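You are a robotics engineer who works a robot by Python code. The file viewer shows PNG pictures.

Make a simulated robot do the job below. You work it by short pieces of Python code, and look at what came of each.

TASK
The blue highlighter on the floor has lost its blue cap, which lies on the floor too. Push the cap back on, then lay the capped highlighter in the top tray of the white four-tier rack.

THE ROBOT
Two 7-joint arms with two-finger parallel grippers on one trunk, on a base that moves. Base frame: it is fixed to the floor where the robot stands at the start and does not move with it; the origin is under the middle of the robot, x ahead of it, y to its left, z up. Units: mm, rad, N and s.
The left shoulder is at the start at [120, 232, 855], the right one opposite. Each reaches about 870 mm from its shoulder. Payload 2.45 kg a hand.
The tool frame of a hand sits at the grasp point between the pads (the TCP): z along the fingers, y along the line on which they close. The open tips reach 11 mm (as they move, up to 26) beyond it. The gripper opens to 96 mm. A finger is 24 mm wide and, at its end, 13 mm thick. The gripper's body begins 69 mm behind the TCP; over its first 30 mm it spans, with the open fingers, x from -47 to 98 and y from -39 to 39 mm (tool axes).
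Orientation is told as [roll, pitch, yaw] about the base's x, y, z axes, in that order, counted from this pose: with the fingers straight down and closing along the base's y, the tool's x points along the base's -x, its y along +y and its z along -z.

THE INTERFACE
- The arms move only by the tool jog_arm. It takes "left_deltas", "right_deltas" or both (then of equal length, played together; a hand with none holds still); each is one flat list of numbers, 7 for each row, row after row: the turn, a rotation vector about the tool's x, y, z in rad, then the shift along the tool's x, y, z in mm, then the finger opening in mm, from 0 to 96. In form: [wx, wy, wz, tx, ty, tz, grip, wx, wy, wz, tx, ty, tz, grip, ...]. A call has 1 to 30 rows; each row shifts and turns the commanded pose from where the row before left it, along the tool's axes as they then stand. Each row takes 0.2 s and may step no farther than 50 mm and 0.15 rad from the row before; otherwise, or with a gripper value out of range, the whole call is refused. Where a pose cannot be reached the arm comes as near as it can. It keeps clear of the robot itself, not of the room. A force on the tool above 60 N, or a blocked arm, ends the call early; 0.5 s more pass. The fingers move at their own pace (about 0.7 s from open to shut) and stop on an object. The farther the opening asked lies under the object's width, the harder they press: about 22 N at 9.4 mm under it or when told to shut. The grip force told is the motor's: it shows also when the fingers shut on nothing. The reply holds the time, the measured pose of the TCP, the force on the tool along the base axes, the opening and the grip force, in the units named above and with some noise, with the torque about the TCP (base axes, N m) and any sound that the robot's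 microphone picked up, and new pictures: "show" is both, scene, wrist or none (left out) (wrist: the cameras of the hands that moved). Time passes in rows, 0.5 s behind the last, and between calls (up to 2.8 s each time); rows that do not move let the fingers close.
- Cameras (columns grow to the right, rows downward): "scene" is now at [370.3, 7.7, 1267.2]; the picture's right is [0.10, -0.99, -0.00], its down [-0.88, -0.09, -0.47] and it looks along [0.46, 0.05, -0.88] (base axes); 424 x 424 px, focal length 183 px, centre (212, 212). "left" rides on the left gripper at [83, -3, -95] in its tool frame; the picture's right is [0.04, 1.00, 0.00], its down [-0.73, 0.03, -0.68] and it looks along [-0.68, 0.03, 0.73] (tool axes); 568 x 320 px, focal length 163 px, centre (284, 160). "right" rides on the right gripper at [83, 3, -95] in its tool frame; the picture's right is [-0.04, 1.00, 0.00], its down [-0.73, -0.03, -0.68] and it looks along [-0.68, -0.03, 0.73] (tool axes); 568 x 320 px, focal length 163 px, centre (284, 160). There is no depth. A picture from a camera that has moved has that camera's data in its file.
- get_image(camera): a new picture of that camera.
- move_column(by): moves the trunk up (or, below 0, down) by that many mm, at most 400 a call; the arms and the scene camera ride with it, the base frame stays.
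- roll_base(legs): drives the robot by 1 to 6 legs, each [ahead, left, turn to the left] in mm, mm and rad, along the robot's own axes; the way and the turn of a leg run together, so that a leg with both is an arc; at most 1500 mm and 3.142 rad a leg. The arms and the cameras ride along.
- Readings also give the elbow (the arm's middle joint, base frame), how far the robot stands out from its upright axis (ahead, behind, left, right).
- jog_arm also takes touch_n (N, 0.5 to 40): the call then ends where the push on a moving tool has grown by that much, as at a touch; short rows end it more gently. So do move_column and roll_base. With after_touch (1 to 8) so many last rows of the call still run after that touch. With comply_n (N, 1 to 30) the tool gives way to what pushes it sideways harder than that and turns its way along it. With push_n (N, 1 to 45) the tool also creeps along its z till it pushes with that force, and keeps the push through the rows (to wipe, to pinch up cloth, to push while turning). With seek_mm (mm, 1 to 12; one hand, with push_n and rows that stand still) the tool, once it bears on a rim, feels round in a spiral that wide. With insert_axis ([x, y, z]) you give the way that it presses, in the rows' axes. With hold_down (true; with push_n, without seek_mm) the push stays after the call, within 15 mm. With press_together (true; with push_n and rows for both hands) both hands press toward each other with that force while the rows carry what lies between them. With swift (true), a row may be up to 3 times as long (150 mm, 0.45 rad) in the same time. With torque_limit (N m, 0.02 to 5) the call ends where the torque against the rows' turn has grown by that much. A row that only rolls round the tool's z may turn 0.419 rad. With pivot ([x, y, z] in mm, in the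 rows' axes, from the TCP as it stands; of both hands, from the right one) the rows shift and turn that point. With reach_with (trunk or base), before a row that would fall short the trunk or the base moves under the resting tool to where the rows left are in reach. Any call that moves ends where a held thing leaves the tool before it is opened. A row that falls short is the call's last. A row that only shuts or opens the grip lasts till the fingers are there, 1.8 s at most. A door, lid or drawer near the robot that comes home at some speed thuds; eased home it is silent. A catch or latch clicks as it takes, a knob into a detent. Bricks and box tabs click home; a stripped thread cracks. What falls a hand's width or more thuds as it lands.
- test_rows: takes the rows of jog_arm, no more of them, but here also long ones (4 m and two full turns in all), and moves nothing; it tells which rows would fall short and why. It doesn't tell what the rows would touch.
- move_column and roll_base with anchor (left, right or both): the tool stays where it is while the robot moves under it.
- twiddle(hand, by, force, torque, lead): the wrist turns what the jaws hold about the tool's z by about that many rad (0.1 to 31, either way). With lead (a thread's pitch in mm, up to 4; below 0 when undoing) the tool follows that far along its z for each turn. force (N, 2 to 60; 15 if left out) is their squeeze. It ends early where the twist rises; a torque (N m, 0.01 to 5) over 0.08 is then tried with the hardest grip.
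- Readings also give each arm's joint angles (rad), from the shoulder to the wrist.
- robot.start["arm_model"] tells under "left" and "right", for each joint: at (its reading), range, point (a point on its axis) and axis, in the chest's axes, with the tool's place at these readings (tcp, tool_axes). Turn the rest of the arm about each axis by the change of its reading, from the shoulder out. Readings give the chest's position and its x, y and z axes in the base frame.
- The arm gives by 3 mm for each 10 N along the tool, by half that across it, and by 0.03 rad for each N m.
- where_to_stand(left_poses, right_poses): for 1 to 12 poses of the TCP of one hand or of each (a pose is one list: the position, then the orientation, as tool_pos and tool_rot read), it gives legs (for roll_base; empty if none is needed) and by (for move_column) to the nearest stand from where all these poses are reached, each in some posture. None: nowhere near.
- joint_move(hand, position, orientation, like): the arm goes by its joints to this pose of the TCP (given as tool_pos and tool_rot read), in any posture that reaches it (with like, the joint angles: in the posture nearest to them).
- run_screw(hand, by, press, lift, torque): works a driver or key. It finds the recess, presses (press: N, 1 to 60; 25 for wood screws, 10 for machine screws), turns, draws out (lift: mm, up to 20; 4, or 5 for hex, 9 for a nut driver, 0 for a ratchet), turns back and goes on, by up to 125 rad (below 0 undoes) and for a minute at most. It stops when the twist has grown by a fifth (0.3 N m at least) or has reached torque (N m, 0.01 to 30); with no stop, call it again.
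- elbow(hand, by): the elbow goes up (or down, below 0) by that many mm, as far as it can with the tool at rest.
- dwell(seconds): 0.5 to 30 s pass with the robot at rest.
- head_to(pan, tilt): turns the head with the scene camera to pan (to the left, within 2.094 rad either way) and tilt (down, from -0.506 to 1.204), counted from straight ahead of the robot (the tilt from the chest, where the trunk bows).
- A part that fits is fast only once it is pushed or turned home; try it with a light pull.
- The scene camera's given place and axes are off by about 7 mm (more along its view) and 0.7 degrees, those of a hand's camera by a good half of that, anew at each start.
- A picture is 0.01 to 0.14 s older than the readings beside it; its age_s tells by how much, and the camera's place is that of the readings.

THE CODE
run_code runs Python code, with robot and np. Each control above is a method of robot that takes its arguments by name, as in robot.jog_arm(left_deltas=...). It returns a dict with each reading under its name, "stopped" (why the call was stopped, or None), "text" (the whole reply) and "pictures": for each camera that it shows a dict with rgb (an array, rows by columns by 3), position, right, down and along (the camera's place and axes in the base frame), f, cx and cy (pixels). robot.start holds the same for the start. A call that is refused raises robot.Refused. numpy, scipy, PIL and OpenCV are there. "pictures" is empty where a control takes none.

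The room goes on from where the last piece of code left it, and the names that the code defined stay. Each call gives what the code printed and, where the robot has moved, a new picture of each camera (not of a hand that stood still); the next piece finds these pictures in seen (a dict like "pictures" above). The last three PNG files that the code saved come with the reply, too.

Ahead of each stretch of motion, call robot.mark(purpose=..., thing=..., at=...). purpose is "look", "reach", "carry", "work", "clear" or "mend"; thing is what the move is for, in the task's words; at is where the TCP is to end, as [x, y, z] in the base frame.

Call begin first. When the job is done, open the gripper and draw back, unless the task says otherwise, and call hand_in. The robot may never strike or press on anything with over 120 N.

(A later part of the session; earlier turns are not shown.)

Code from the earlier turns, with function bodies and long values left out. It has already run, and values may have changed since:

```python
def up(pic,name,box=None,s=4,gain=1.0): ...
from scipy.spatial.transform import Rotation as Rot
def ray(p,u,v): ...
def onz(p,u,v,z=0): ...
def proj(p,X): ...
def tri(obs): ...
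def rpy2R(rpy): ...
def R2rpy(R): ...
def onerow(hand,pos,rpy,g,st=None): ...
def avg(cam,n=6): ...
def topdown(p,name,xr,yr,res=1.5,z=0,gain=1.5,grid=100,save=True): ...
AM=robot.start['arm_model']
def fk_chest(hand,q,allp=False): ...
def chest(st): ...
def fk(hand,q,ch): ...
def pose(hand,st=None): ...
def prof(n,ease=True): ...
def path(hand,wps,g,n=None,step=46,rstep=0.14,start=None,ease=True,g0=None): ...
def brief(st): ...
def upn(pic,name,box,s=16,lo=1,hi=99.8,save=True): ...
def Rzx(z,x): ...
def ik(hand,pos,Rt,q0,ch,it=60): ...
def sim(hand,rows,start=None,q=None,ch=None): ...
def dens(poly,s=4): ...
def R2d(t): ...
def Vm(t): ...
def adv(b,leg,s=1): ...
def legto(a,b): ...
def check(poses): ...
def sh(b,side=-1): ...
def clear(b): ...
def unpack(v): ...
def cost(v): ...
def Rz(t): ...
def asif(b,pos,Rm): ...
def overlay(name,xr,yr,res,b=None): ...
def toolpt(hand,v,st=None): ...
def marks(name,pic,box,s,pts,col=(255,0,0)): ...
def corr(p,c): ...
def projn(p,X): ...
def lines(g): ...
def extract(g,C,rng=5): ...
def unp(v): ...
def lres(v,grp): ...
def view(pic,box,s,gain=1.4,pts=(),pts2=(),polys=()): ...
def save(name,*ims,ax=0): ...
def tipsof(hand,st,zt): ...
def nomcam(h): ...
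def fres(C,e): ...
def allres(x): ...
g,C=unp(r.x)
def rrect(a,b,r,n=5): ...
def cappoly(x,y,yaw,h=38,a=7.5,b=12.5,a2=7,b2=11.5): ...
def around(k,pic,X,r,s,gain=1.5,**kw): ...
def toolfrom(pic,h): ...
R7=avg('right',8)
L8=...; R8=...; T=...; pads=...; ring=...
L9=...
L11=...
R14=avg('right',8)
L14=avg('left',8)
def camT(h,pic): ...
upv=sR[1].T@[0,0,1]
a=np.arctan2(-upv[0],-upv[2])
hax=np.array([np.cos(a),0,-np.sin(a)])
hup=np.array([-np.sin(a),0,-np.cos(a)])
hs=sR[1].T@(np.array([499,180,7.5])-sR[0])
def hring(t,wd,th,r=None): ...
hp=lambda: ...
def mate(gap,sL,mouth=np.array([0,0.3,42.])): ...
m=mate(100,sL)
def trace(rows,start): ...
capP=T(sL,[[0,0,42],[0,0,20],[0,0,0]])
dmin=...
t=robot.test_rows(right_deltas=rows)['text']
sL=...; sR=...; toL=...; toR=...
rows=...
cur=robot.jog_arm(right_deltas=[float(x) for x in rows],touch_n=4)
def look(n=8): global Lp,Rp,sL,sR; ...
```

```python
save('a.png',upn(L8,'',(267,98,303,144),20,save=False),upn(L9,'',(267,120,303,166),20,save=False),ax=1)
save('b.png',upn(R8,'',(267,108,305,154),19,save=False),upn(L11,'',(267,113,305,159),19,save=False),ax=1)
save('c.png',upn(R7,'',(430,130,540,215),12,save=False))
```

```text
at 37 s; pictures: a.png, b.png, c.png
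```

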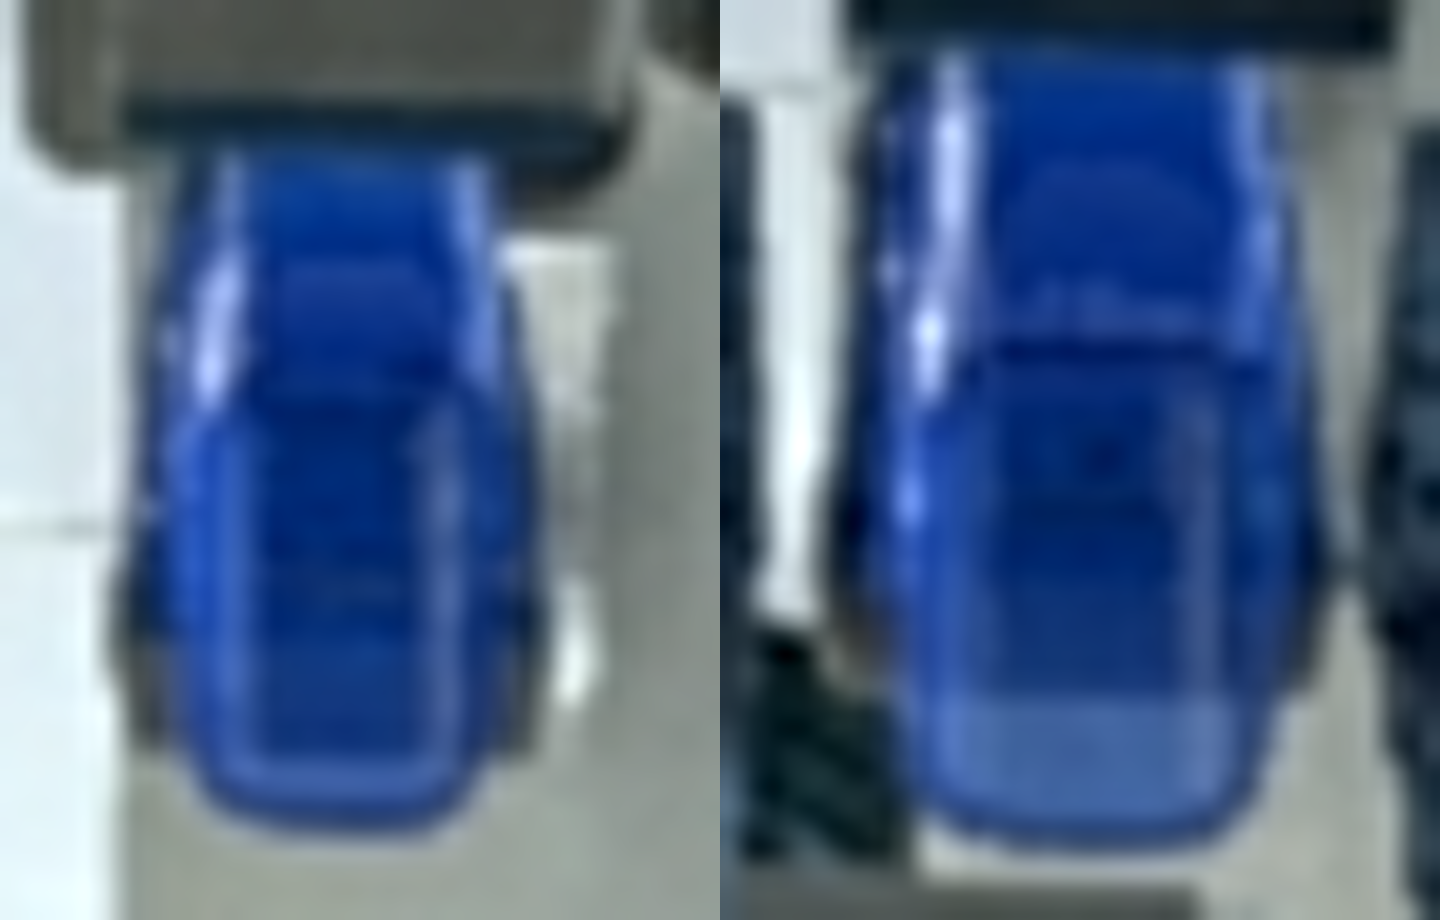

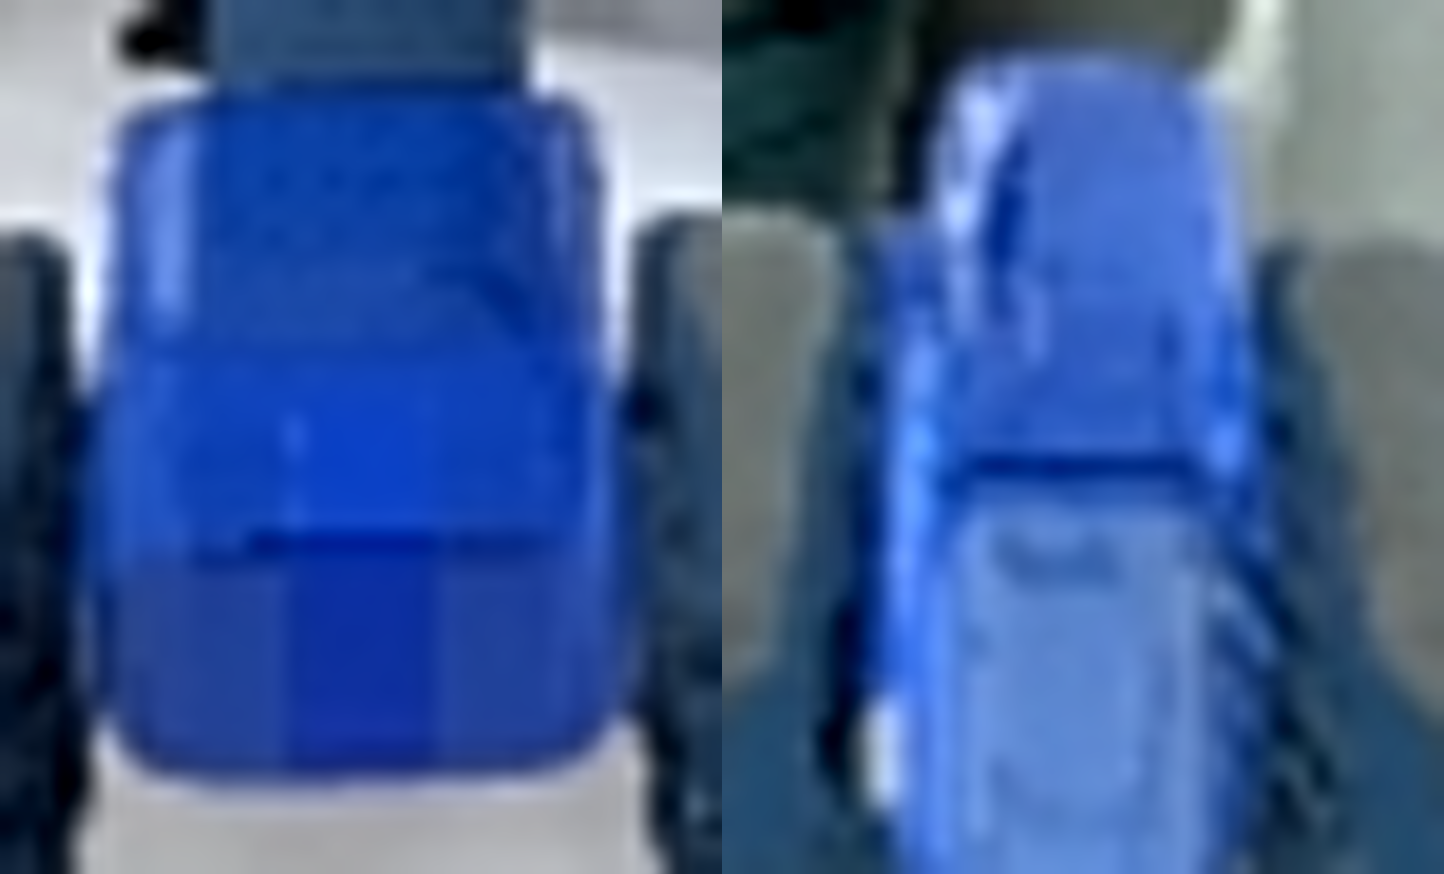

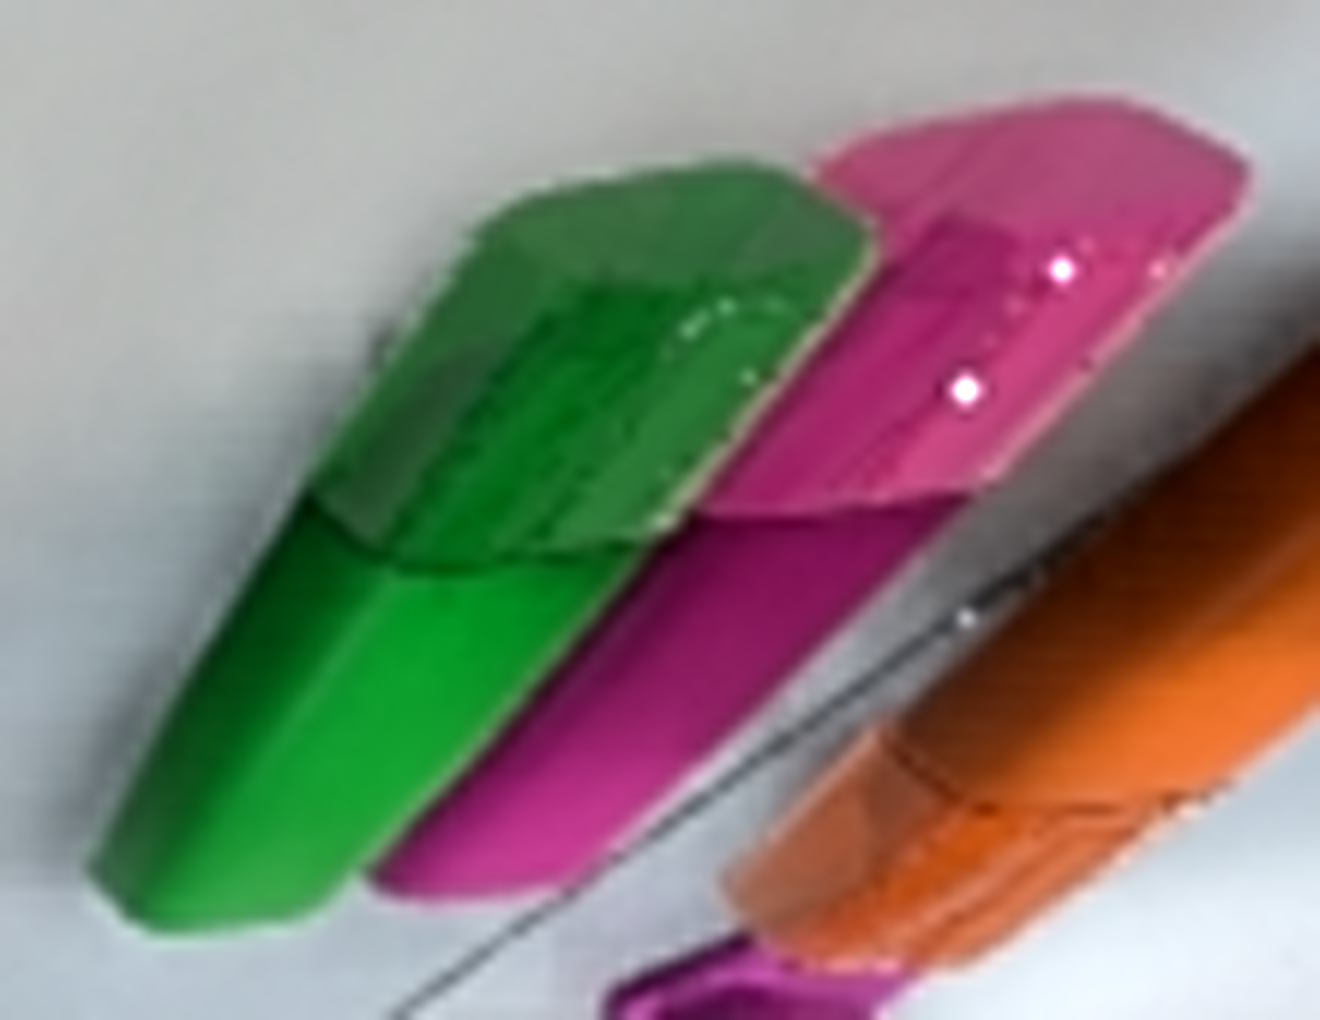

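```python
bb=np.array(cur['robot x, y, heading']);RB=Rz(bb[2])
def rb(p): return RB@np.array(p,float)+[bb[0],bb[1],0]
def frame(ax_t,up_t,ax_w,up_w):
    ax_w=np.array(ax_w,float);up_w=np.array(up_w,float)
    return np.column_stack([ax_w,up_w,np.cross(ax_w,up_w)])@np.column_stack([ax_t,up_t,np.cross(ax_t,up_t)]).T
def longrows(start,wps,g):
    rows=[];p,Rm=start
    for q,Rq in wps:
        rows+=list(Rot.from_matrix(Rm.T@Rq).as_rotvec())+list(Rm.T@(q-p))+[g];p,Rm=q,Rq
    return [float(x) for x in rows]
be=-0.33
cax=np.array([np.cos(be),0,-np.sin(be)]);cup=np.array([-np.sin(be),0,-np.cos(be)])
corner=np.array([12,0,25.7])   # lowest pad corner
Rc=frame(cax,cup,-sL[1][:,2],sL[1][:,1])
def captake(back=0,upz=0): return (T(sL,[0,1.0-6.0+upz,22.8+back])[0]-Rc@corner,Rc)
for sx,sy,ang in((335,0,np.pi),(345,0,np.pi),(335,0,2.6),(325,0,2.6)):
    Rput=frame(hax,hup,RB@[np.cos(ang),np.sin(ang),0],[0,0,1]);put=rb([sx,sy,28])
    wr=[mate(85,sL),(put+[0,0,150],Rput),(put,Rput),(put+[0,0,100],Rput),captake(110,-10),captake(30),captake()]
    print(sx,sy,ang,put,'R',robot.test_rows(right_deltas=longrows(sR,wr,0))['text'][:330])
    Ra=frame(cax,cup,RB@[1,0,0],RB@[0,-1,0]);ra=(rb([380,-30,800]),Ra)
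    La=frame(hax,hup,RB@[-1,0,0],RB@[0,1,0])
    wl=[sL,sL,(put+[0,0,150],Rput),(put,Rput),(put+[0,0,100],Rput),(rb([510,40,800]),La),(rb([445,10,800]),La)]
    print('   L',robot.test_rows(left_deltas=longrows(sL,wl,45),right_deltas=longrows(sR,[captake(60)]+[ra]*6,0))['text'][:330])
```

```text
335 0 3.141592653589793 [440.156 212.979  28.   ] R every row is in reach
   L left hand would fall short: row 3, 4, 5, 6, 7 (row 3: the arm would meet the robot's body; short by 98.0 mm and 1.222 rad; another posture of the arm reaches the last pose; with reach_with the robot looks for a place from which the rows are in reach)
right hand would fall short: row 2, 3, 4, 5, 6, 7 (row 2: joint 4 at its end (1
345 0 3.141592653589793 [447.152 220.124  28.   ] R every row is in reach
   L left hand would fall short: row 3, 4, 5, 6, 7 (row 3: the arm would meet the robot's body; short by 95.0 mm and 1.204 rad; another posture of the arm reaches the last pose; with reach_with the robot looks for a place from which the rows are in reach)
right hand would fall short: row 2, 3, 4, 5, 6, 7 (row 2: joint 4 at its end (1
335 0 2.6 [440.156 212.979  28.   ] R every row is in reach
   L left hand would fall short: row 3, 4, 5, 6, 7 (row 3: joint 5, 7 at its end (1 is at the shoulder); short by 80.0 mm and 0.89 rad; another posture of the arm reaches the last pose; with reach_with the robot looks for a place from which the rows are in reach)
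right hand would fall short: row 2, 3, 4, 5, 6, 7 (row 2: joint 4 at it
325 0 2.6 [433.16  205.833  28.   ] R every row is in reach
   L left hand would fall short: row 3, 4, 5, 6, 7 (row 3: joint 5, 7 at its end (1 is at the shoulder); short by 76.0 mm and 0.838 rad; another posture of the arm reaches the last pose; with reach_with the robot looks for a place from which the rows are in reach)
right hand would fall short: row 2, 3, 4, 5, 6, 7 (row 2: joint 4 at i
at 37 s; pictures: scene
```

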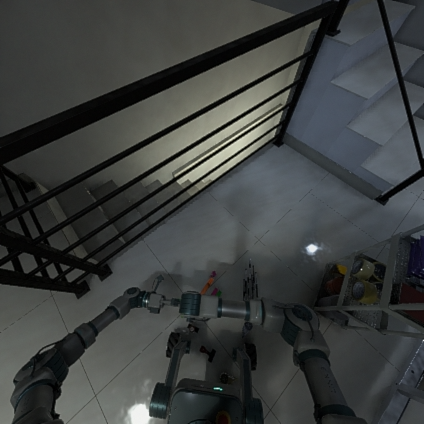

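```python
sx,sy,ang=340,0,np.pi
Rput=frame(hax,hup,RB@[np.cos(ang),np.sin(ang),0],[0,0,1]);put=rb([sx,sy,28])
Lmid=RB@rpy2R([-0.0,0,1.5]);Lmid=Rot.from_rotvec(RB@[-0.6,0,0]).as_matrix()@Lmid
print(RB.T@Lmid)
for X,Z in((420,560),(440,680),(470,780)):
    ra=(rb([X,-20,Z]),Ra)
    wl=[sL,sL,(rb([400,120,260]),Lmid),(put+[0,0,120],Rput),(put,Rput),(put+[0,0,100],Rput),(rb([X+120,40,Z]),La),(rb([X+55,20,Z]),La)]
    rl=longrows(sL,wl,25);rr=longrows(sR,[captake(60)]+[ra]*7,25)
    print(X,Z,robot.test_rows(left_deltas=rl,right_deltas=rr)['text'][:500])
    print(sim('left',path('left',wl[1:],25,start=sL)),sim('right',path('right',[captake(60),ra],25,start=sR)))
```

```text
[[-0.071 -0.997  0.   ]
 [-0.823  0.058 -0.565]
 [ 0.563 -0.04  -0.825]]
420 560 every row is in reach
(array([ 0.643,  0.537, -0.478,  2.016,  1.873, -0.8  ,  0.29 ]), np.float64(8.57647434776315e-13)) (array([ 0.674,  0.876, -0.859,  2.246, -0.915,  0.206, -0.056]), np.float64(5.318072224365575e-13))
440 680 every row is in reach
(array([ 0.884,  0.606, -0.478,  2.19 ,  1.745, -0.756,  0.748]), np.float64(7.998395305911281e-13)) (array([ 0.929,  0.94 , -0.8  ,  2.466, -1.948,  0.247,  1.301]), np.float64(6.416112477798881e-13))
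470 780 every row is in reach
(array([ 1.154,  0.555, -0.435,  2.179,  1.678, -0.85 ,  1.067]), np.float64(7.220783248815675e-13)) (array([ 1.262,  0.921, -0.745,  2.487, -1.983,  0.41 ,  1.688]), np.float64(5.776253483513333e-13))
at 37 s; pictures: scene
```

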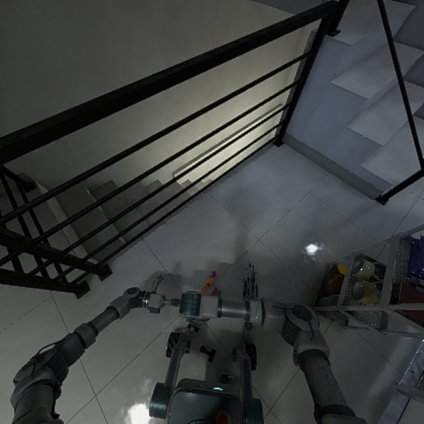

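```python
m=mate(100,sL)
rows=path('right',[mate(65,sL),(m[0]-[0,0,30],m[1]),(put+[0,0,75],Rput),(put+[0,0,8],Rput)],0,start=sR)
dmin=min(np.linalg.norm(T(s,[[83,3,-95],[60,0,-105],[35,0,-85]])[:,None]-capP[None],axis=2).min() for s in trace(rows,sR))
dax=min(np.linalg.norm(T(s,[[0,0,z] for z in range(-320,0,20)])[:,None]-capP[None],axis=2).min() for s in trace(rows,sR))
t=robot.test_rows(right_deltas=rows)['text'];print(dmin,dax,t)
if t.startswith('every') and dmin>45 and dax>60:
    robot.mark(purpose="mend",thing="blue highlighter",at=[float(x) for x in put])
    cur=robot.jog_arm(right_deltas=rows); brief(cur)
    if cur['stopped'] is None:
        s=toolfrom(avg('right',3),'R');print(s[0],R2rpy(s[1]))
        dn=s[1].T@[0,0,-1];h=s[0][2]-26.5
        cur=robot.jog_arm(right_deltas=[float(x) for x in ([0,0,0]+list(dn*h/4)+[0])*4],touch_n=3); brief(cur)
        Rp=avg('right',4);Lp=avg('left',4);sR=toolfrom(Rp,'R');sL=toolfrom(Lp,'L');print(sR[0])
```

```text
54.24773312449041 78.14807996193325 every row is in reach
stopped: None t 40.9 base [205.8, -26.4, 0.796] trunk [0.0, 566.0]
left [384.7, 374.9, 350.5] [1.573, -0.005, -2.345] F [-0.5, -1.3, -0.5] M [0.0, 0.0, 0.02] w 16.8 gf 22.0 q [0.737, 0.771, -0.913, 1.326, 2.649, -1.18, 2.416] elb [12.9, 425.8, 564.0]
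right [443.4, 216.8, 35.5] [-0.005, -0.162, 0.795] F [0.0, -0.3, 1.1] M [-0.03, 0.0, -0.02] w 25.0 gf 22.1 q [1.068, -0.143, -2.251, 0.607, -2.531, 0.606, -1.372] elb [510.7, 56.5, 516.0]
[444.38  217.458  35.786] [-0.004 -0.164  0.795]
stopped: stopped in row 4 (right hand): the force on the tool changed by as much as was asked; the commanded pose now lies on the row's line, as far along as the tool got t 42.4 base [205.8, -26.4, 0.796] trunk [0.0, 566.0]
left [384.7, 374.7, 350.6] [1.573, -0.003, -2.345] F [0.3, 0.0, -0.8] M [0.02, 0.03, -0.02] w 16.8 gf 22.1 q [0.737, 0.771, -0.913, 1.326, 2.649, -1.18, 2.416] elb [12.9, 425.8, 564.0]
right [443.9, 215.9, 28.2] [-0.005, -0.162, 0.795] F [0.8, -0.3, 1.2] M [0.01, -0.01, 0.0] w 25.0 gf 22.2 q [1.031, -0.176, -2.248, 0.504, -2.494, 0.562, -1.428] elb [496.1, 57.3, 515.4]
[445.354 216.409  28.722]
at 42 s; pictures: scene, right
```

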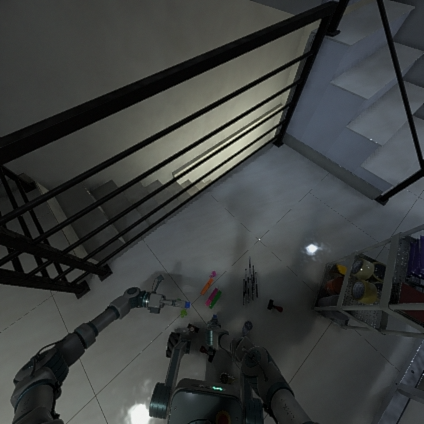

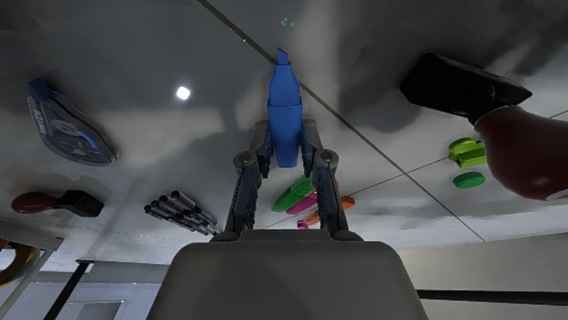

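```python
hput=T(sR,[hs,hs+hax*33]);print(hput)
Rc=frame(cax,cup,-sL[1][:,2],sL[1][:,1])
rows=[0,0,0,0,0,0,42]+path('right',[(sR[0]+RB@[8,-10,80],sR[1]),captake(115,-35),captake(60),captake(24)],42,start=sR)
dmin=min(np.linalg.norm(T(s,[[83,3,-95],[60,0,-105],[35,0,-85]])[:,None]-capP[None],axis=2).min() for s in trace(rows,sR))
dax=min(np.linalg.norm(T(s,[[0,0,z] for z in range(-320,-50,20)])[:,None]-capP[None],axis=2).min() for s in trace(rows,sR))
t=robot.test_rows(right_deltas=rows)['text'];print(len(rows)//7,dmin,dax,t)
if t.startswith('every') and dmin>45 and dax>60:
    robot.mark(purpose="mend",thing="blue cap",at=[float(x) for x in captake()[0]])
    cur=robot.jog_arm(right_deltas=rows); brief(cur)
    Rp=avg('right',8);Lp=avg('left',8);sR=toolfrom(Rp,'R');sL=toolfrom(Lp,'L')
    print(toL([corner]))
    I=(np.zeros(3),np.eye(3))
    cr=lambda:[ring(6.5,12.3,7.7,0,0.5),ring(42,12.3,6.5,0,1.0)]
    save('a.png',view(camT('R',Rp),(234,40,334,190),7,1.4,polys=[toR(x) for x in cr()+pads(I,16.8,26)]+pads(I,42,24.4)),view(camT('L',Lp),(249,70,319,175),10,1.8,polys=cr()+[toL(x) for x in pads(I,42,24.4)]),ax=1)
    topdown(corr(Lp,C['L']),'b.png',(300,560),(80,320),res=0.3,z=8,grid=20,gain=1.7)
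```

```text
[[426.1   196.77    8.604]
 [402.909 173.293   8.61 ]]
19 83.85437076774332 84.83308357363624 every row is in reach
stopped: None t 47.5 base [205.8, -26.4, 0.796] trunk [0.0, 566.0]
left [384.7, 374.8, 350.4] [1.573, -0.005, -2.345] F [-0.4, -0.4, 0.3] M [-0.01, 0.0, -0.03] w 16.8 gf 21.9 q [0.737, 0.771, -0.913, 1.325, 2.649, -1.182, 2.414] elb [12.9, 425.8, 564.0]
right [430.8, 326.8, 367.4] [-0.003, 0.325, -0.775] F [-0.1, -0.4, -0.4] M [-0.02, 0.0, -0.01] w 41.8 gf 0.1 q [1.403, 0.279, -1.571, 1.834, -2.325, 1.234, -0.012] elb [685.2, 35.3, 591.0]
[[-1.524 -3.686 48.023]]
at 47 s; pictures: scene, right, a.png, b.png
```

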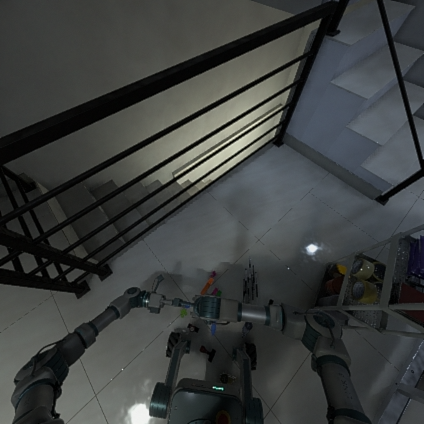

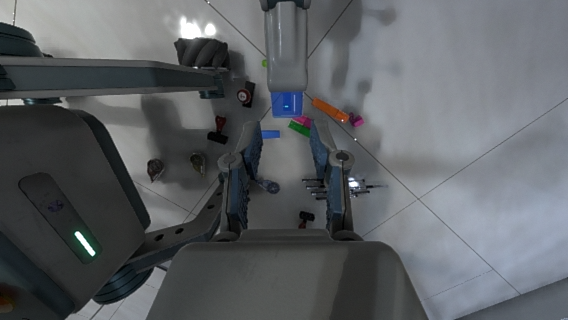

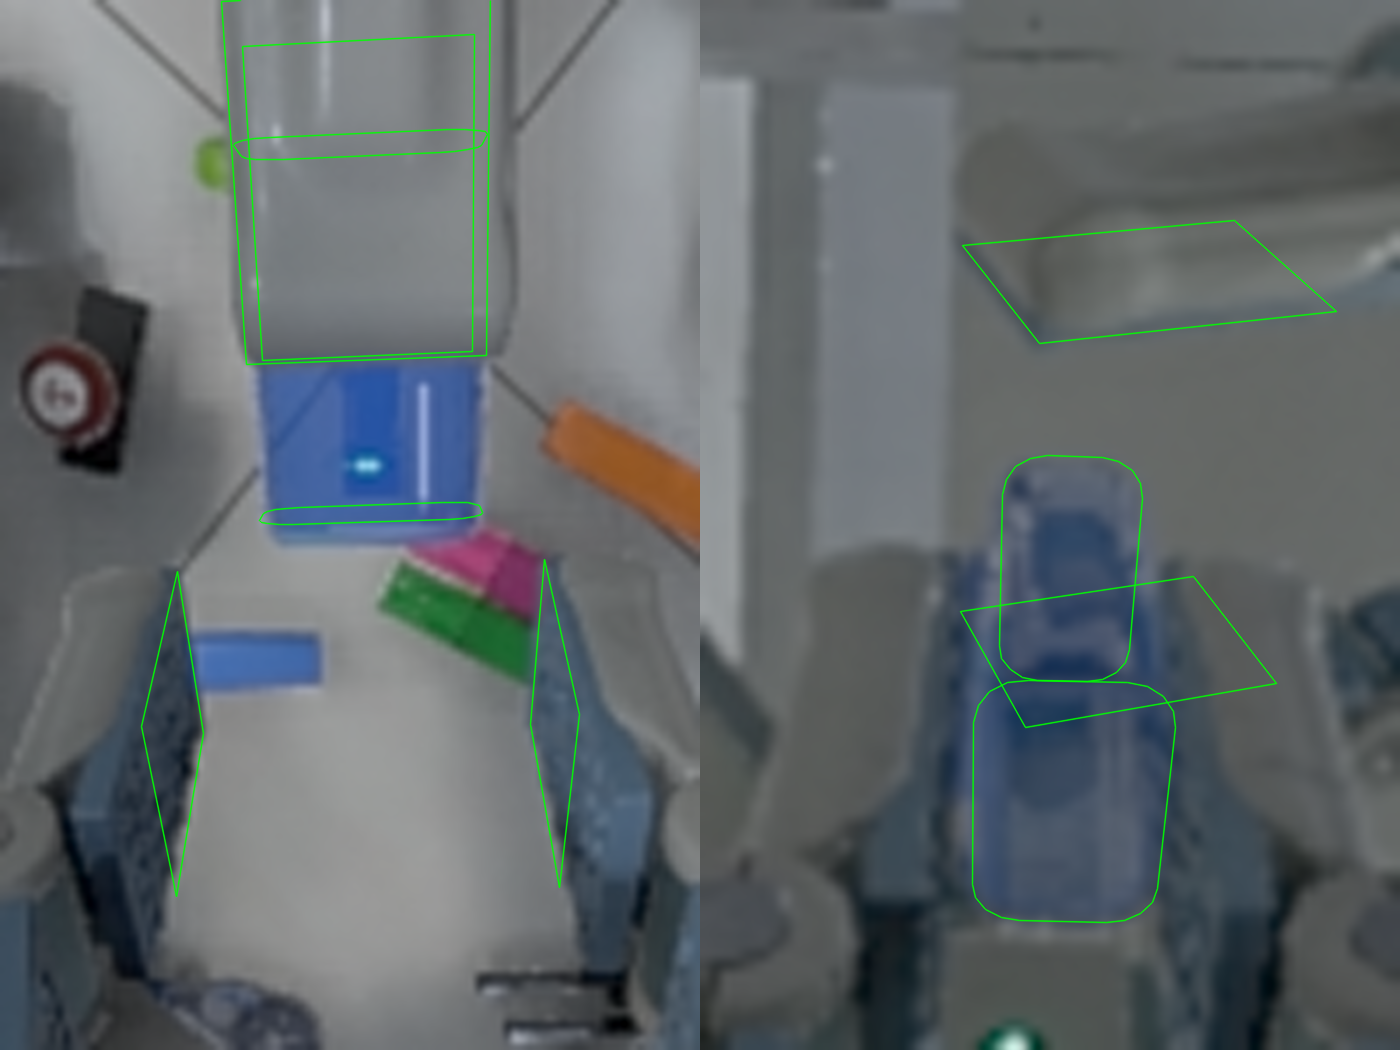

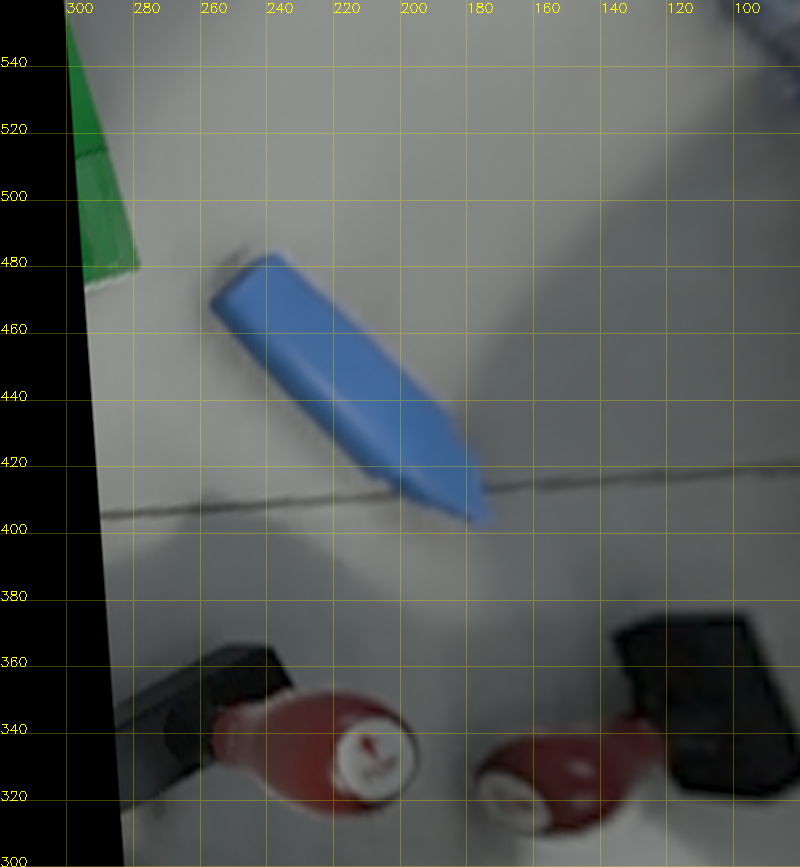

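```python
d=sR[1].T@sL[1]@np.array([1.5,-1.3,-24.3])
rows=[]
for f,gg in((0.35,39),(0.4,36),(0.25,33)): rows+=[0,0,0]+[float(x) for x in d*f]+[gg]
t=robot.test_rows(right_deltas=rows+[0,0,0,0,0,0,25])['text'];print(t)
if t.startswith('every'):
    cur=robot.jog_arm(right_deltas=rows); brief(cur)
    if cur['stopped'] is None and np.linalg.norm(cur['right_wrist_force'])<2.5:
        cur=robot.jog_arm(right_deltas=[0,0,0,0,0,0,0]); brief(cur)
    Rp=avg('right',8);Lp=avg('left',8);sR=toolfrom(Rp,'R');sL=toolfrom(Lp,'L')
    print(toL([corner]))
    cr=lambda:[ring(6.5,12.3,7.7,0,0.5),ring(43.5,12.3,6.5,0,1.0)]
    save('a.png',view(camT('R',Rp),(234,40,334,190),7,1.4,polys=[toR(x) for x in cr()]),view(camT('L',Lp),(249,70,319,175),10,1.8,polys=cr()+[toL(x) for x in pads(I,24.7,25.7)]),ax=1)
```

```text
every row is in reach
stopped: None t 48.5 base [205.8, -26.4, 0.796] trunk [0.0, 566.0]
left [384.7, 374.8, 350.4] [1.573, -0.005, -2.345] F [0.4, -0.2, -0.7] M [0.0, 0.0, 0.02] w 16.8 gf 22.0 q [0.737, 0.771, -0.913, 1.325, 2.649, -1.182, 2.414] elb [12.9, 425.8, 564.0]
right [415.8, 344.8, 365.0] [-0.009, 0.33, -0.777] F [-0.3, -0.9, 0.1] M [0.0, 0.0, -0.01] w 32.9 gf 0.0 q [1.4, 0.213, -1.567, 1.766, -2.321, 1.229, -0.016] elb [672.0, 53.7, 588.4]
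stopped: None t 49.0 base [205.8, -26.4, 0.796] trunk [0.0, 566.0]
left [384.6, 374.8, 350.7] [1.575, -0.009, -2.343] F [0.2, -0.5, 0.9] M [-0.04, 0.07, -0.04] w 16.8 gf 21.6 q [0.737, 0.771, -0.913, 1.325, 2.651, -1.183, 2.416] elb [12.9, 425.8, 564.0]
right [413.9, 344.7, 364.9] [-0.002, 0.329, -0.776] F [0.1, 0.4, -0.3] M [0.03, -0.07, 0.01] w 24.9 gf 22.1 q [1.398, 0.211, -1.569, 1.768, -2.33, 1.23, -0.01] elb [670.0, 56.8, 588.0]
[[-0.251 -5.25  22.737]]
at 49 s; pictures: scene, right, a.png
```

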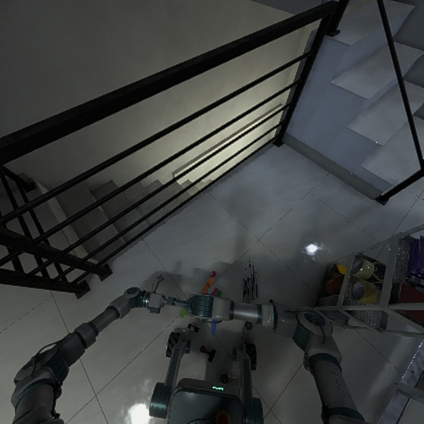

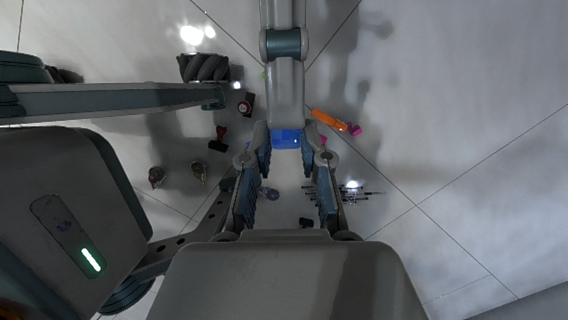

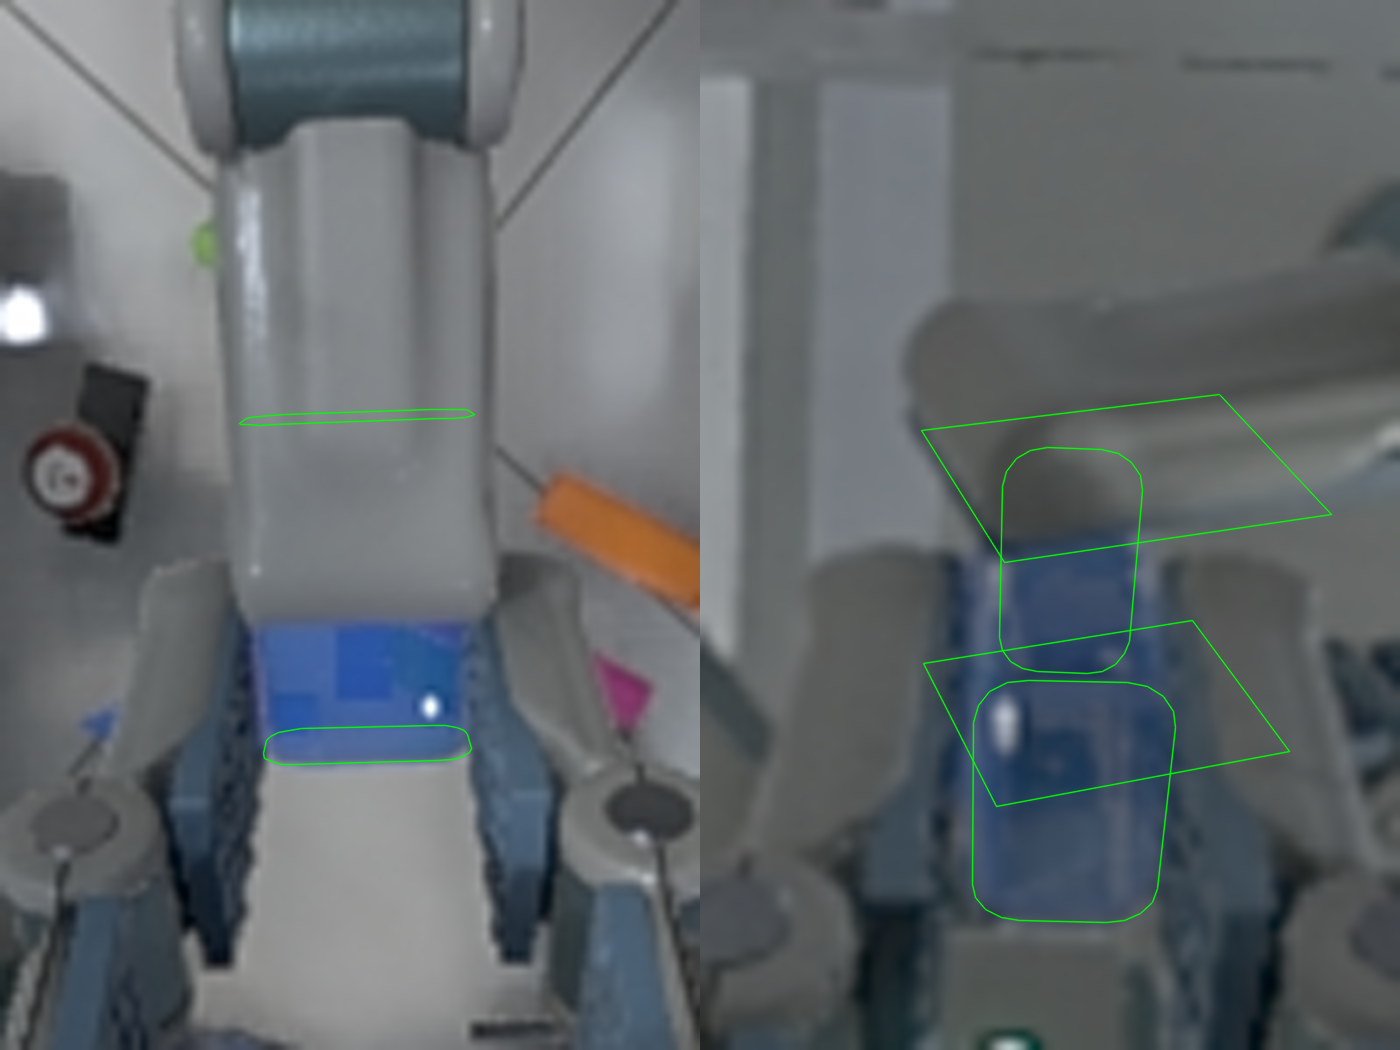

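```python
Rhold=Rp
cm,ce=toR([[0,0.5+0.7,6.5],[0,1.0+0.7,43.5]]);cm[1]=ce[1]=0
cax=(cm-ce)/np.linalg.norm(cm-ce);cup=np.array([cax[2],0,-cax[0]]);print(cm,ce,cax,cup)
def assy(P,yaw,pitch,roll,gap):
    A=RB@Rot.from_euler('xyz',[roll,pitch,yaw]).as_matrix();ax=A[:,0];u=-A[:,1]
    Ra=frame(cax,cup,ax,u);La=frame(hax,hup,-ax,-u);M=rb(P)
    return (M-Ra@cm,Ra),(M+ax*gap-La@hs,La),A
ch=chest(cur)
qLp,_=sim('left',path('left',[(rb([400,120,260]),Lmid),(put+[0,0,120],Rput)],25,start=sL));print(qLp)
def marg(h,q):
    rg=np.array(AM[h]['range']);return min((q-rg[:,0]).min(),(rg[:,1]-q).min(),abs(q[5])-0.15)
out=[]
for P_ in([480,0,560],[500,40,600],[520,60,700]):
  for yaw in(-0.3,0,0.3):
    for pitch in(-0.5,0):
      for roll in(-0.5,-0.25,0):
        r_,l_,A=assy(P_,yaw,pitch,roll,10)
        qr,e1,_=ik('right',r_[0],r_[1],cur['right_joint angles'],ch);ql,e2,_=ik('left',l_[0],l_[1],qLp,ch)
        vw=rb([411,8,1220])-rb(P_);vw/=np.linalg.norm(vw)
        if e1+e2<1: out.append((round(min(marg('right',qr),marg('left',ql)),2),P_,yaw,pitch,roll,round(float(vw@A[:,1]),2),qr,ql))
for o in sorted(out,key=lambda o:-o[0])[:14]: print(o)
```

```text
[29.453  0.    24.917] [-5.349  0.    12.343] [0.941 0.    0.34 ] [ 0.34   0.    -0.941]
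[ 0.791  0.191 -1.352  1.348  0.089 -1.175  1.321]
(np.float64(0.4), [480, 0, 560], 0.3, -0.5, -0.25, -0.19, array([ 0.821,  0.807, -0.828,  2.042, -0.919,  0.55 , -0.518]), array([ 1.177,  0.833, -1.321,  1.88 ,  0.499,  0.589,  1.399]))
(np.float64(0.37), [480, 0, 560], 0.3, 0, -0.25, -0.21, array([ 0.966,  0.861, -0.868,  2.143, -1.277,  0.612,  0.41 ]), array([ 1.179,  0.841, -1.397,  1.922,  0.844,  0.543,  1.525]))
(np.float64(0.37), [500, 40, 600], 0.3, 0, -0.25, -0.25, array([ 1.086,  0.736, -0.874,  2.147, -1.473,  0.657,  0.689]), array([ 1.348,  0.968, -1.486,  1.981,  0.91 ,  0.579,  1.599]))
(np.float64(0.36), [480, 0, 560], 0, -0.5, 0, 0.01, array([ 0.562,  0.643, -0.665,  2.018, -0.742,  0.509, -0.79 ]), array([ 1.703,  0.857, -1.813,  1.892,  0.599,  0.561,  1.494]))
(np.float64(0.34), [480, 0, 560], -0.3, -0.5, 0, -0.02, array([ 0.977,  0.832, -1.38 ,  2.125, -1.803, -0.494,  0.298]), array([ 0.947,  0.434, -0.558,  1.659,  2.14 , -1.171, -0.346]))
(np.float64(0.34), [500, 40, 600], 0.3, -0.5, -0.25, -0.24, array([ 0.962,  0.723, -0.881,  2.071, -1.145,  0.493, -0.212]), array([ 1.34 ,  0.957, -1.406,  1.928,  0.593,  0.635,  1.445]))
(np.float64(0.34), [520, 60, 700], 0.3, -0.5, -0.25, -0.27, array([ 1.185,  0.684, -0.863,  2.174, -1.442,  0.507,  0.325]), array([ 1.652,  1.079, -1.507,  2.066,  0.766,  0.559,  1.511]))
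(np.float64(0.31), [520, 60, 700], 0.3, 0, -0.25, -0.27, array([ 1.302,  0.648, -0.81 ,  2.192, -1.567,  0.777,  1.037]), array([ 1.58 ,  1.094, -1.483,  2.135,  1.062,  0.459,  1.664]))
(np.float64(0.29), [500, 40, 600], 0.3, 0, -0.5, -0.48, array([ 1.199,  0.71 , -0.894,  2.227, -1.792,  0.863,  0.996]), array([ 1.249,  0.847, -1.45 ,  1.818,  0.82 ,  0.869,  1.663]))
(np.float64(0.29), [520, 60, 700], 0.3, 0, -0.5, -0.5, array([ 1.457,  0.613, -0.85 ,  2.222, -1.724,  1.002,  1.214]), array([ 1.448,  0.985, -1.448,  2.018,  1.001,  0.74 ,  1.666]))
(np.float64(0.28), [500, 40, 600], 0.3, -0.5, -0.5, -0.46, array([ 0.977,  0.739, -0.877,  2.235, -1.908,  0.52 ,  0.472]), array([ 1.366,  0.832, -1.473,  1.713,  0.542,  0.98 ,  1.519]))
(np.float64(0.27), [500, 40, 600], 0, -0.5, -0.25, -0.28, array([ 0.648,  0.556, -0.679,  2.236, -2.007,  0.424,  0.407]), array([ 1.724,  0.847, -1.8  ,  1.711,  0.509,  0.945,  1.696]))
(np.float64(0.26), [480, 0, 560], 0.3, 0, -0.5, -0.44, array([ 1.079,  0.86 , -0.901,  2.249, -1.702,  0.749,  0.815]), array([ 1.126,  0.72 , -1.401,  1.736,  0.737,  0.859,  1.621]))
(np.float64(0.23), [500, 40, 600], 0, -0.5, 0, -0.05, array([ 0.707,  0.588, -0.753,  2.064, -0.959,  0.379, -0.517]), array([ 0.818,  0.587, -0.433,  1.911,  2.104, -0.872, -0.224]))
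at 49 s; pictures: none, as the robot has not moved
```

```python
AP=([500,40,600],0.3,0,-0.25)
rA,lA,A=assy(*AP,45)
hdir=(hput[0]-hput[1]);hdir[2]=0;hdir/=np.linalg.norm(hdir)
Lg=rpy2R([0,-0.16,np.arctan2(hdir[1],hdir[0])]);G=np.r_[hput[0][:2],8]+hdir*31;gp=G-Lg[:,2]*21.8
wl=[(sL[0]-sL[1][:,2]*45,sL[1]),(rb([390,135,250]),Lmid),(gp-Lg[:,2]*70,Lg)]
wr=[(sR[0]-sR[1]@cax*60,sR[1]),(rb([430,-20,470]),sR[1]),rA]
n=max(len(path('left',wl,46,start=sL)),len(path('right',wr,0,start=sR)))//7
rl=[0,0,0,0,0,0,36]+path('left',wl,46,start=sL,n=n,g0=36);rr=[0]*7+path('right',wr,0,start=sR,n=n)
LP=[[83,-3,-95],[60,0,-105],[0,0,20]]+[[0,0,z] for z in range(-240,0,30)]
ds=[np.linalg.norm(T(a,LP)-T(b,cm),axis=1).min() for a,b in zip(trace(rl,sL),trace(rr,sR))];print(n,np.round(ds[::3]))
t=robot.test_rows(left_deltas=rl+longrows(wl[-1],[(gp,Lg),(gp+[0,0,100],Lg),assy(*AP,110)[1],assy(*AP,-10)[1]],25),right_deltas=rr+[0]*28)['text'];print(t)
if t.startswith('every') and min(ds[12:])>60:
    robot.mark(purpose="mend",thing="blue highlighter",at=[float(x) for x in gp])
    cur=robot.jog_arm(left_deltas=rl,right_deltas=rr); brief(cur)
    Rp=avg('right',8);Lp=avg('left',8);sR=toolfrom(Rp,'R');sL=toolfrom(Lp,'L')
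    def cring(t,wd,th):
        q=rrect(wd/2,th/2,4);return cm+cax*t+q[:,:1]*np.array([0,1,0])+q[:,1:]*cup
    cpl=lambda:[cring(0,24.8,15.5),cring(-37,24.6,13)]
    save('a.png',view(camT('R',Rhold),(249,80,319,165),10,1.4,polys=cpl()),view(camT('R',Rp),(249,80,319,165),10,1.4,polys=cpl()),ax=1)
    topdown(corr(Lp,C['L']),'b.png',(360,520),(140,300),res=0.2,z=8,grid=20,gain=1.5)
```

```text
28 [ 14.   3.  35.  74.  97. 121. 150. 181. 207. 214. 199. 185. 174. 168.
 167. 173. 185. 202. 223. 217. 211. 209. 214. 224. 240. 261. 285. 310.
 330.]
Traceback (most recent call last):
  File "code39", line 12, in <module>
    t=robot.test_rows(left_deltas=rl+longrows(wl[-1],[(gp,Lg),(gp+[0,0,100],Lg),assy(*AP,110)[1],assy(*AP,-10)[1]],25),right_deltas=rr+[0]*28)['text'];print(t)
      ~~~~~~~~~~~~~~~^^^^^^^^^^^^^^^^^^^^^^^^^^^^^^^^^^^^^^^^^^^^^^^^^^^^^^^^^^^^^^^^^^^^^^^^^^^^^^^^^^^^^^^^^^^^^^^^^^^^^^^^^^^^^^^^^^^^^^^^^
Refused: deltas must be a list of 7 to 210 entries
at 49 s; pictures: none, as the robot has not moved
```

```python
wr=[(sR[0]-sR[1]@cax*70+[0,0,3],sR[1]),rA]
n=max(len(path('left',wl,46,start=sL)),len(path('right',wr,0,start=sR)))//7
rl=[0,0,0,0,0,0,36]+path('left',wl,46,start=sL,n=n,g0=36);rr=[0]*7+path('right',wr,0,start=sR,n=n)
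ds=[np.linalg.norm(T(a,LP)-T(b,cm),axis=1).min() for a,b in zip(trace(rl,sL),trace(rr,sR))];print(n,np.round(ds[::3]))
t=robot.test_rows(left_deltas=rl+longrows(wl[-1],[(gp,Lg),(gp+[0,0,100],Lg),assy(*AP,110)[1],assy(*AP,-10)[1]],25),right_deltas=rr+[0]*28)['text'];print(t)
if t.startswith('every') and min(ds[12:])>60:
    robot.mark(purpose="mend",thing="blue highlighter",at=[float(x) for x in gp])
    cur=robot.jog_arm(left_deltas=rl,right_deltas=rr); brief(cur)
    Rp=avg('right',8);Lp=avg('left',8);sR=toolfrom(Rp,'R');sL=toolfrom(Lp,'L')
    def cring(t,wd,th):
        q=rrect(wd/2,th/2,4);return cm+cax*t+q[:,:1]*np.array([0,1,0])+q[:,1:]*cup
    cpl=lambda:[cring(0,24.8,15.5),cring(-37,24.6,13)]
    save('a.png',view(camT('R',Rhold),(249,80,319,165),10,1.4,polys=cpl()),view(camT('R',Rp),(249,80,319,165),10,1.4,polys=cpl()),ax=1)
    topdown(corr(Lp,C['L']),'b.png',(360,520),(140,300),res=0.2,z=8,grid=20,gain=1.5)
```

```text
28 [ 14.   3.  32.  68.  87.  98. 104. 114. 127. 142. 135. 121. 111. 107.
 110. 122. 140. 164. 191. 184. 181. 184. 193. 208. 228. 252. 280. 308.
 329.]
Traceback (most recent call last):
  File "code40", line 6, in <module>
    t=robot.test_rows(left_deltas=rl+longrows(wl[-1],[(gp,Lg),(gp+[0,0,100],Lg),assy(*AP,110)[1],assy(*AP,-10)[1]],25),right_deltas=rr+[0]*28)['text'];print(t)
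      ~~~~~~~~~~~~~~~^^^^^^^^^^^^^^^^^^^^^^^^^^^^^^^^^^^^^^^^^^^^^^^^^^^^^^^^^^^^^^^^^^^^^^^^^^^^^^^^^^^^^^^^^^^^^^^^^^^^^^^^^^^^^^^^^^^^^^^^^
Refused: deltas must be a list of 7 to 210 entries
at 49 s; pictures: none, as the robot has not moved
```

```python
t=robot.test_rows(left_deltas=rl,right_deltas=rr)['text'];print(t)
t2=robot.test_rows(left_deltas=longrows(sL,wl+[(gp,Lg),(gp+[0,0,100],Lg),assy(*AP,110)[1],assy(*AP,-10)[1]],30),right_deltas=longrows(sR,wr,0)+[0]*35)['text'];print(t2)
def cring(t,wd,th):
    q=rrect(wd/2,th/2,4);return cm+cax*t+q[:,:1]*np.array([0,1,0])+q[:,1:]*cup
cpl=lambda:[cring(0,24.8,15.5),cring(-37,24.6,13)]
if t.startswith('every') and t2.startswith('every'):
    robot.mark(purpose="mend",thing="blue highlighter",at=[float(x) for x in gp])
    cur=robot.jog_arm(left_deltas=rl,right_deltas=rr); brief(cur)
    Rp=avg('right',8);Lp=avg('left',8);sR=toolfrom(Rp,'R');sL=toolfrom(Lp,'L')
    save('a.png',view(camT('R',Rhold),(249,80,319,165),10,1.4,polys=cpl()),view(camT('R',Rp),(249,80,319,165),10,1.4,polys=cpl()),ax=1)
    topdown(corr(Lp,C['L']),'b.png',(360,520),(140,300),res=0.2,z=8,grid=20,gain=1.5)
```

```text
every row is in reach
every row is in reach
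stopped: None t 56.3 base [205.8, -26.4, 0.796] trunk [0.0, 566.0]
left [436.9, 209.8, 99.0] [0.001, -0.164, 0.793] F [0.0, -0.4, 0.4] M [0.01, -0.01, -0.02] w 44.9 gf 0.0 q [0.951, 0.131, -1.682, 1.133, 0.209, -0.991, 1.566] elb [206.9, 328.8, 504.7]
right [522.1, 320.6, 601.7] [-1.336, 0.084, -2.382] F [0.7, 0.0, 0.4] M [-0.06, -0.01, 0.02] w 24.9 gf 22.0 q [1.133, 0.761, -0.927, 2.168, -1.471, 0.616, 0.712] elb [729.4, -139.5, 606.1]
at 56 s; pictures: scene, right, left, a.png, b.png
```

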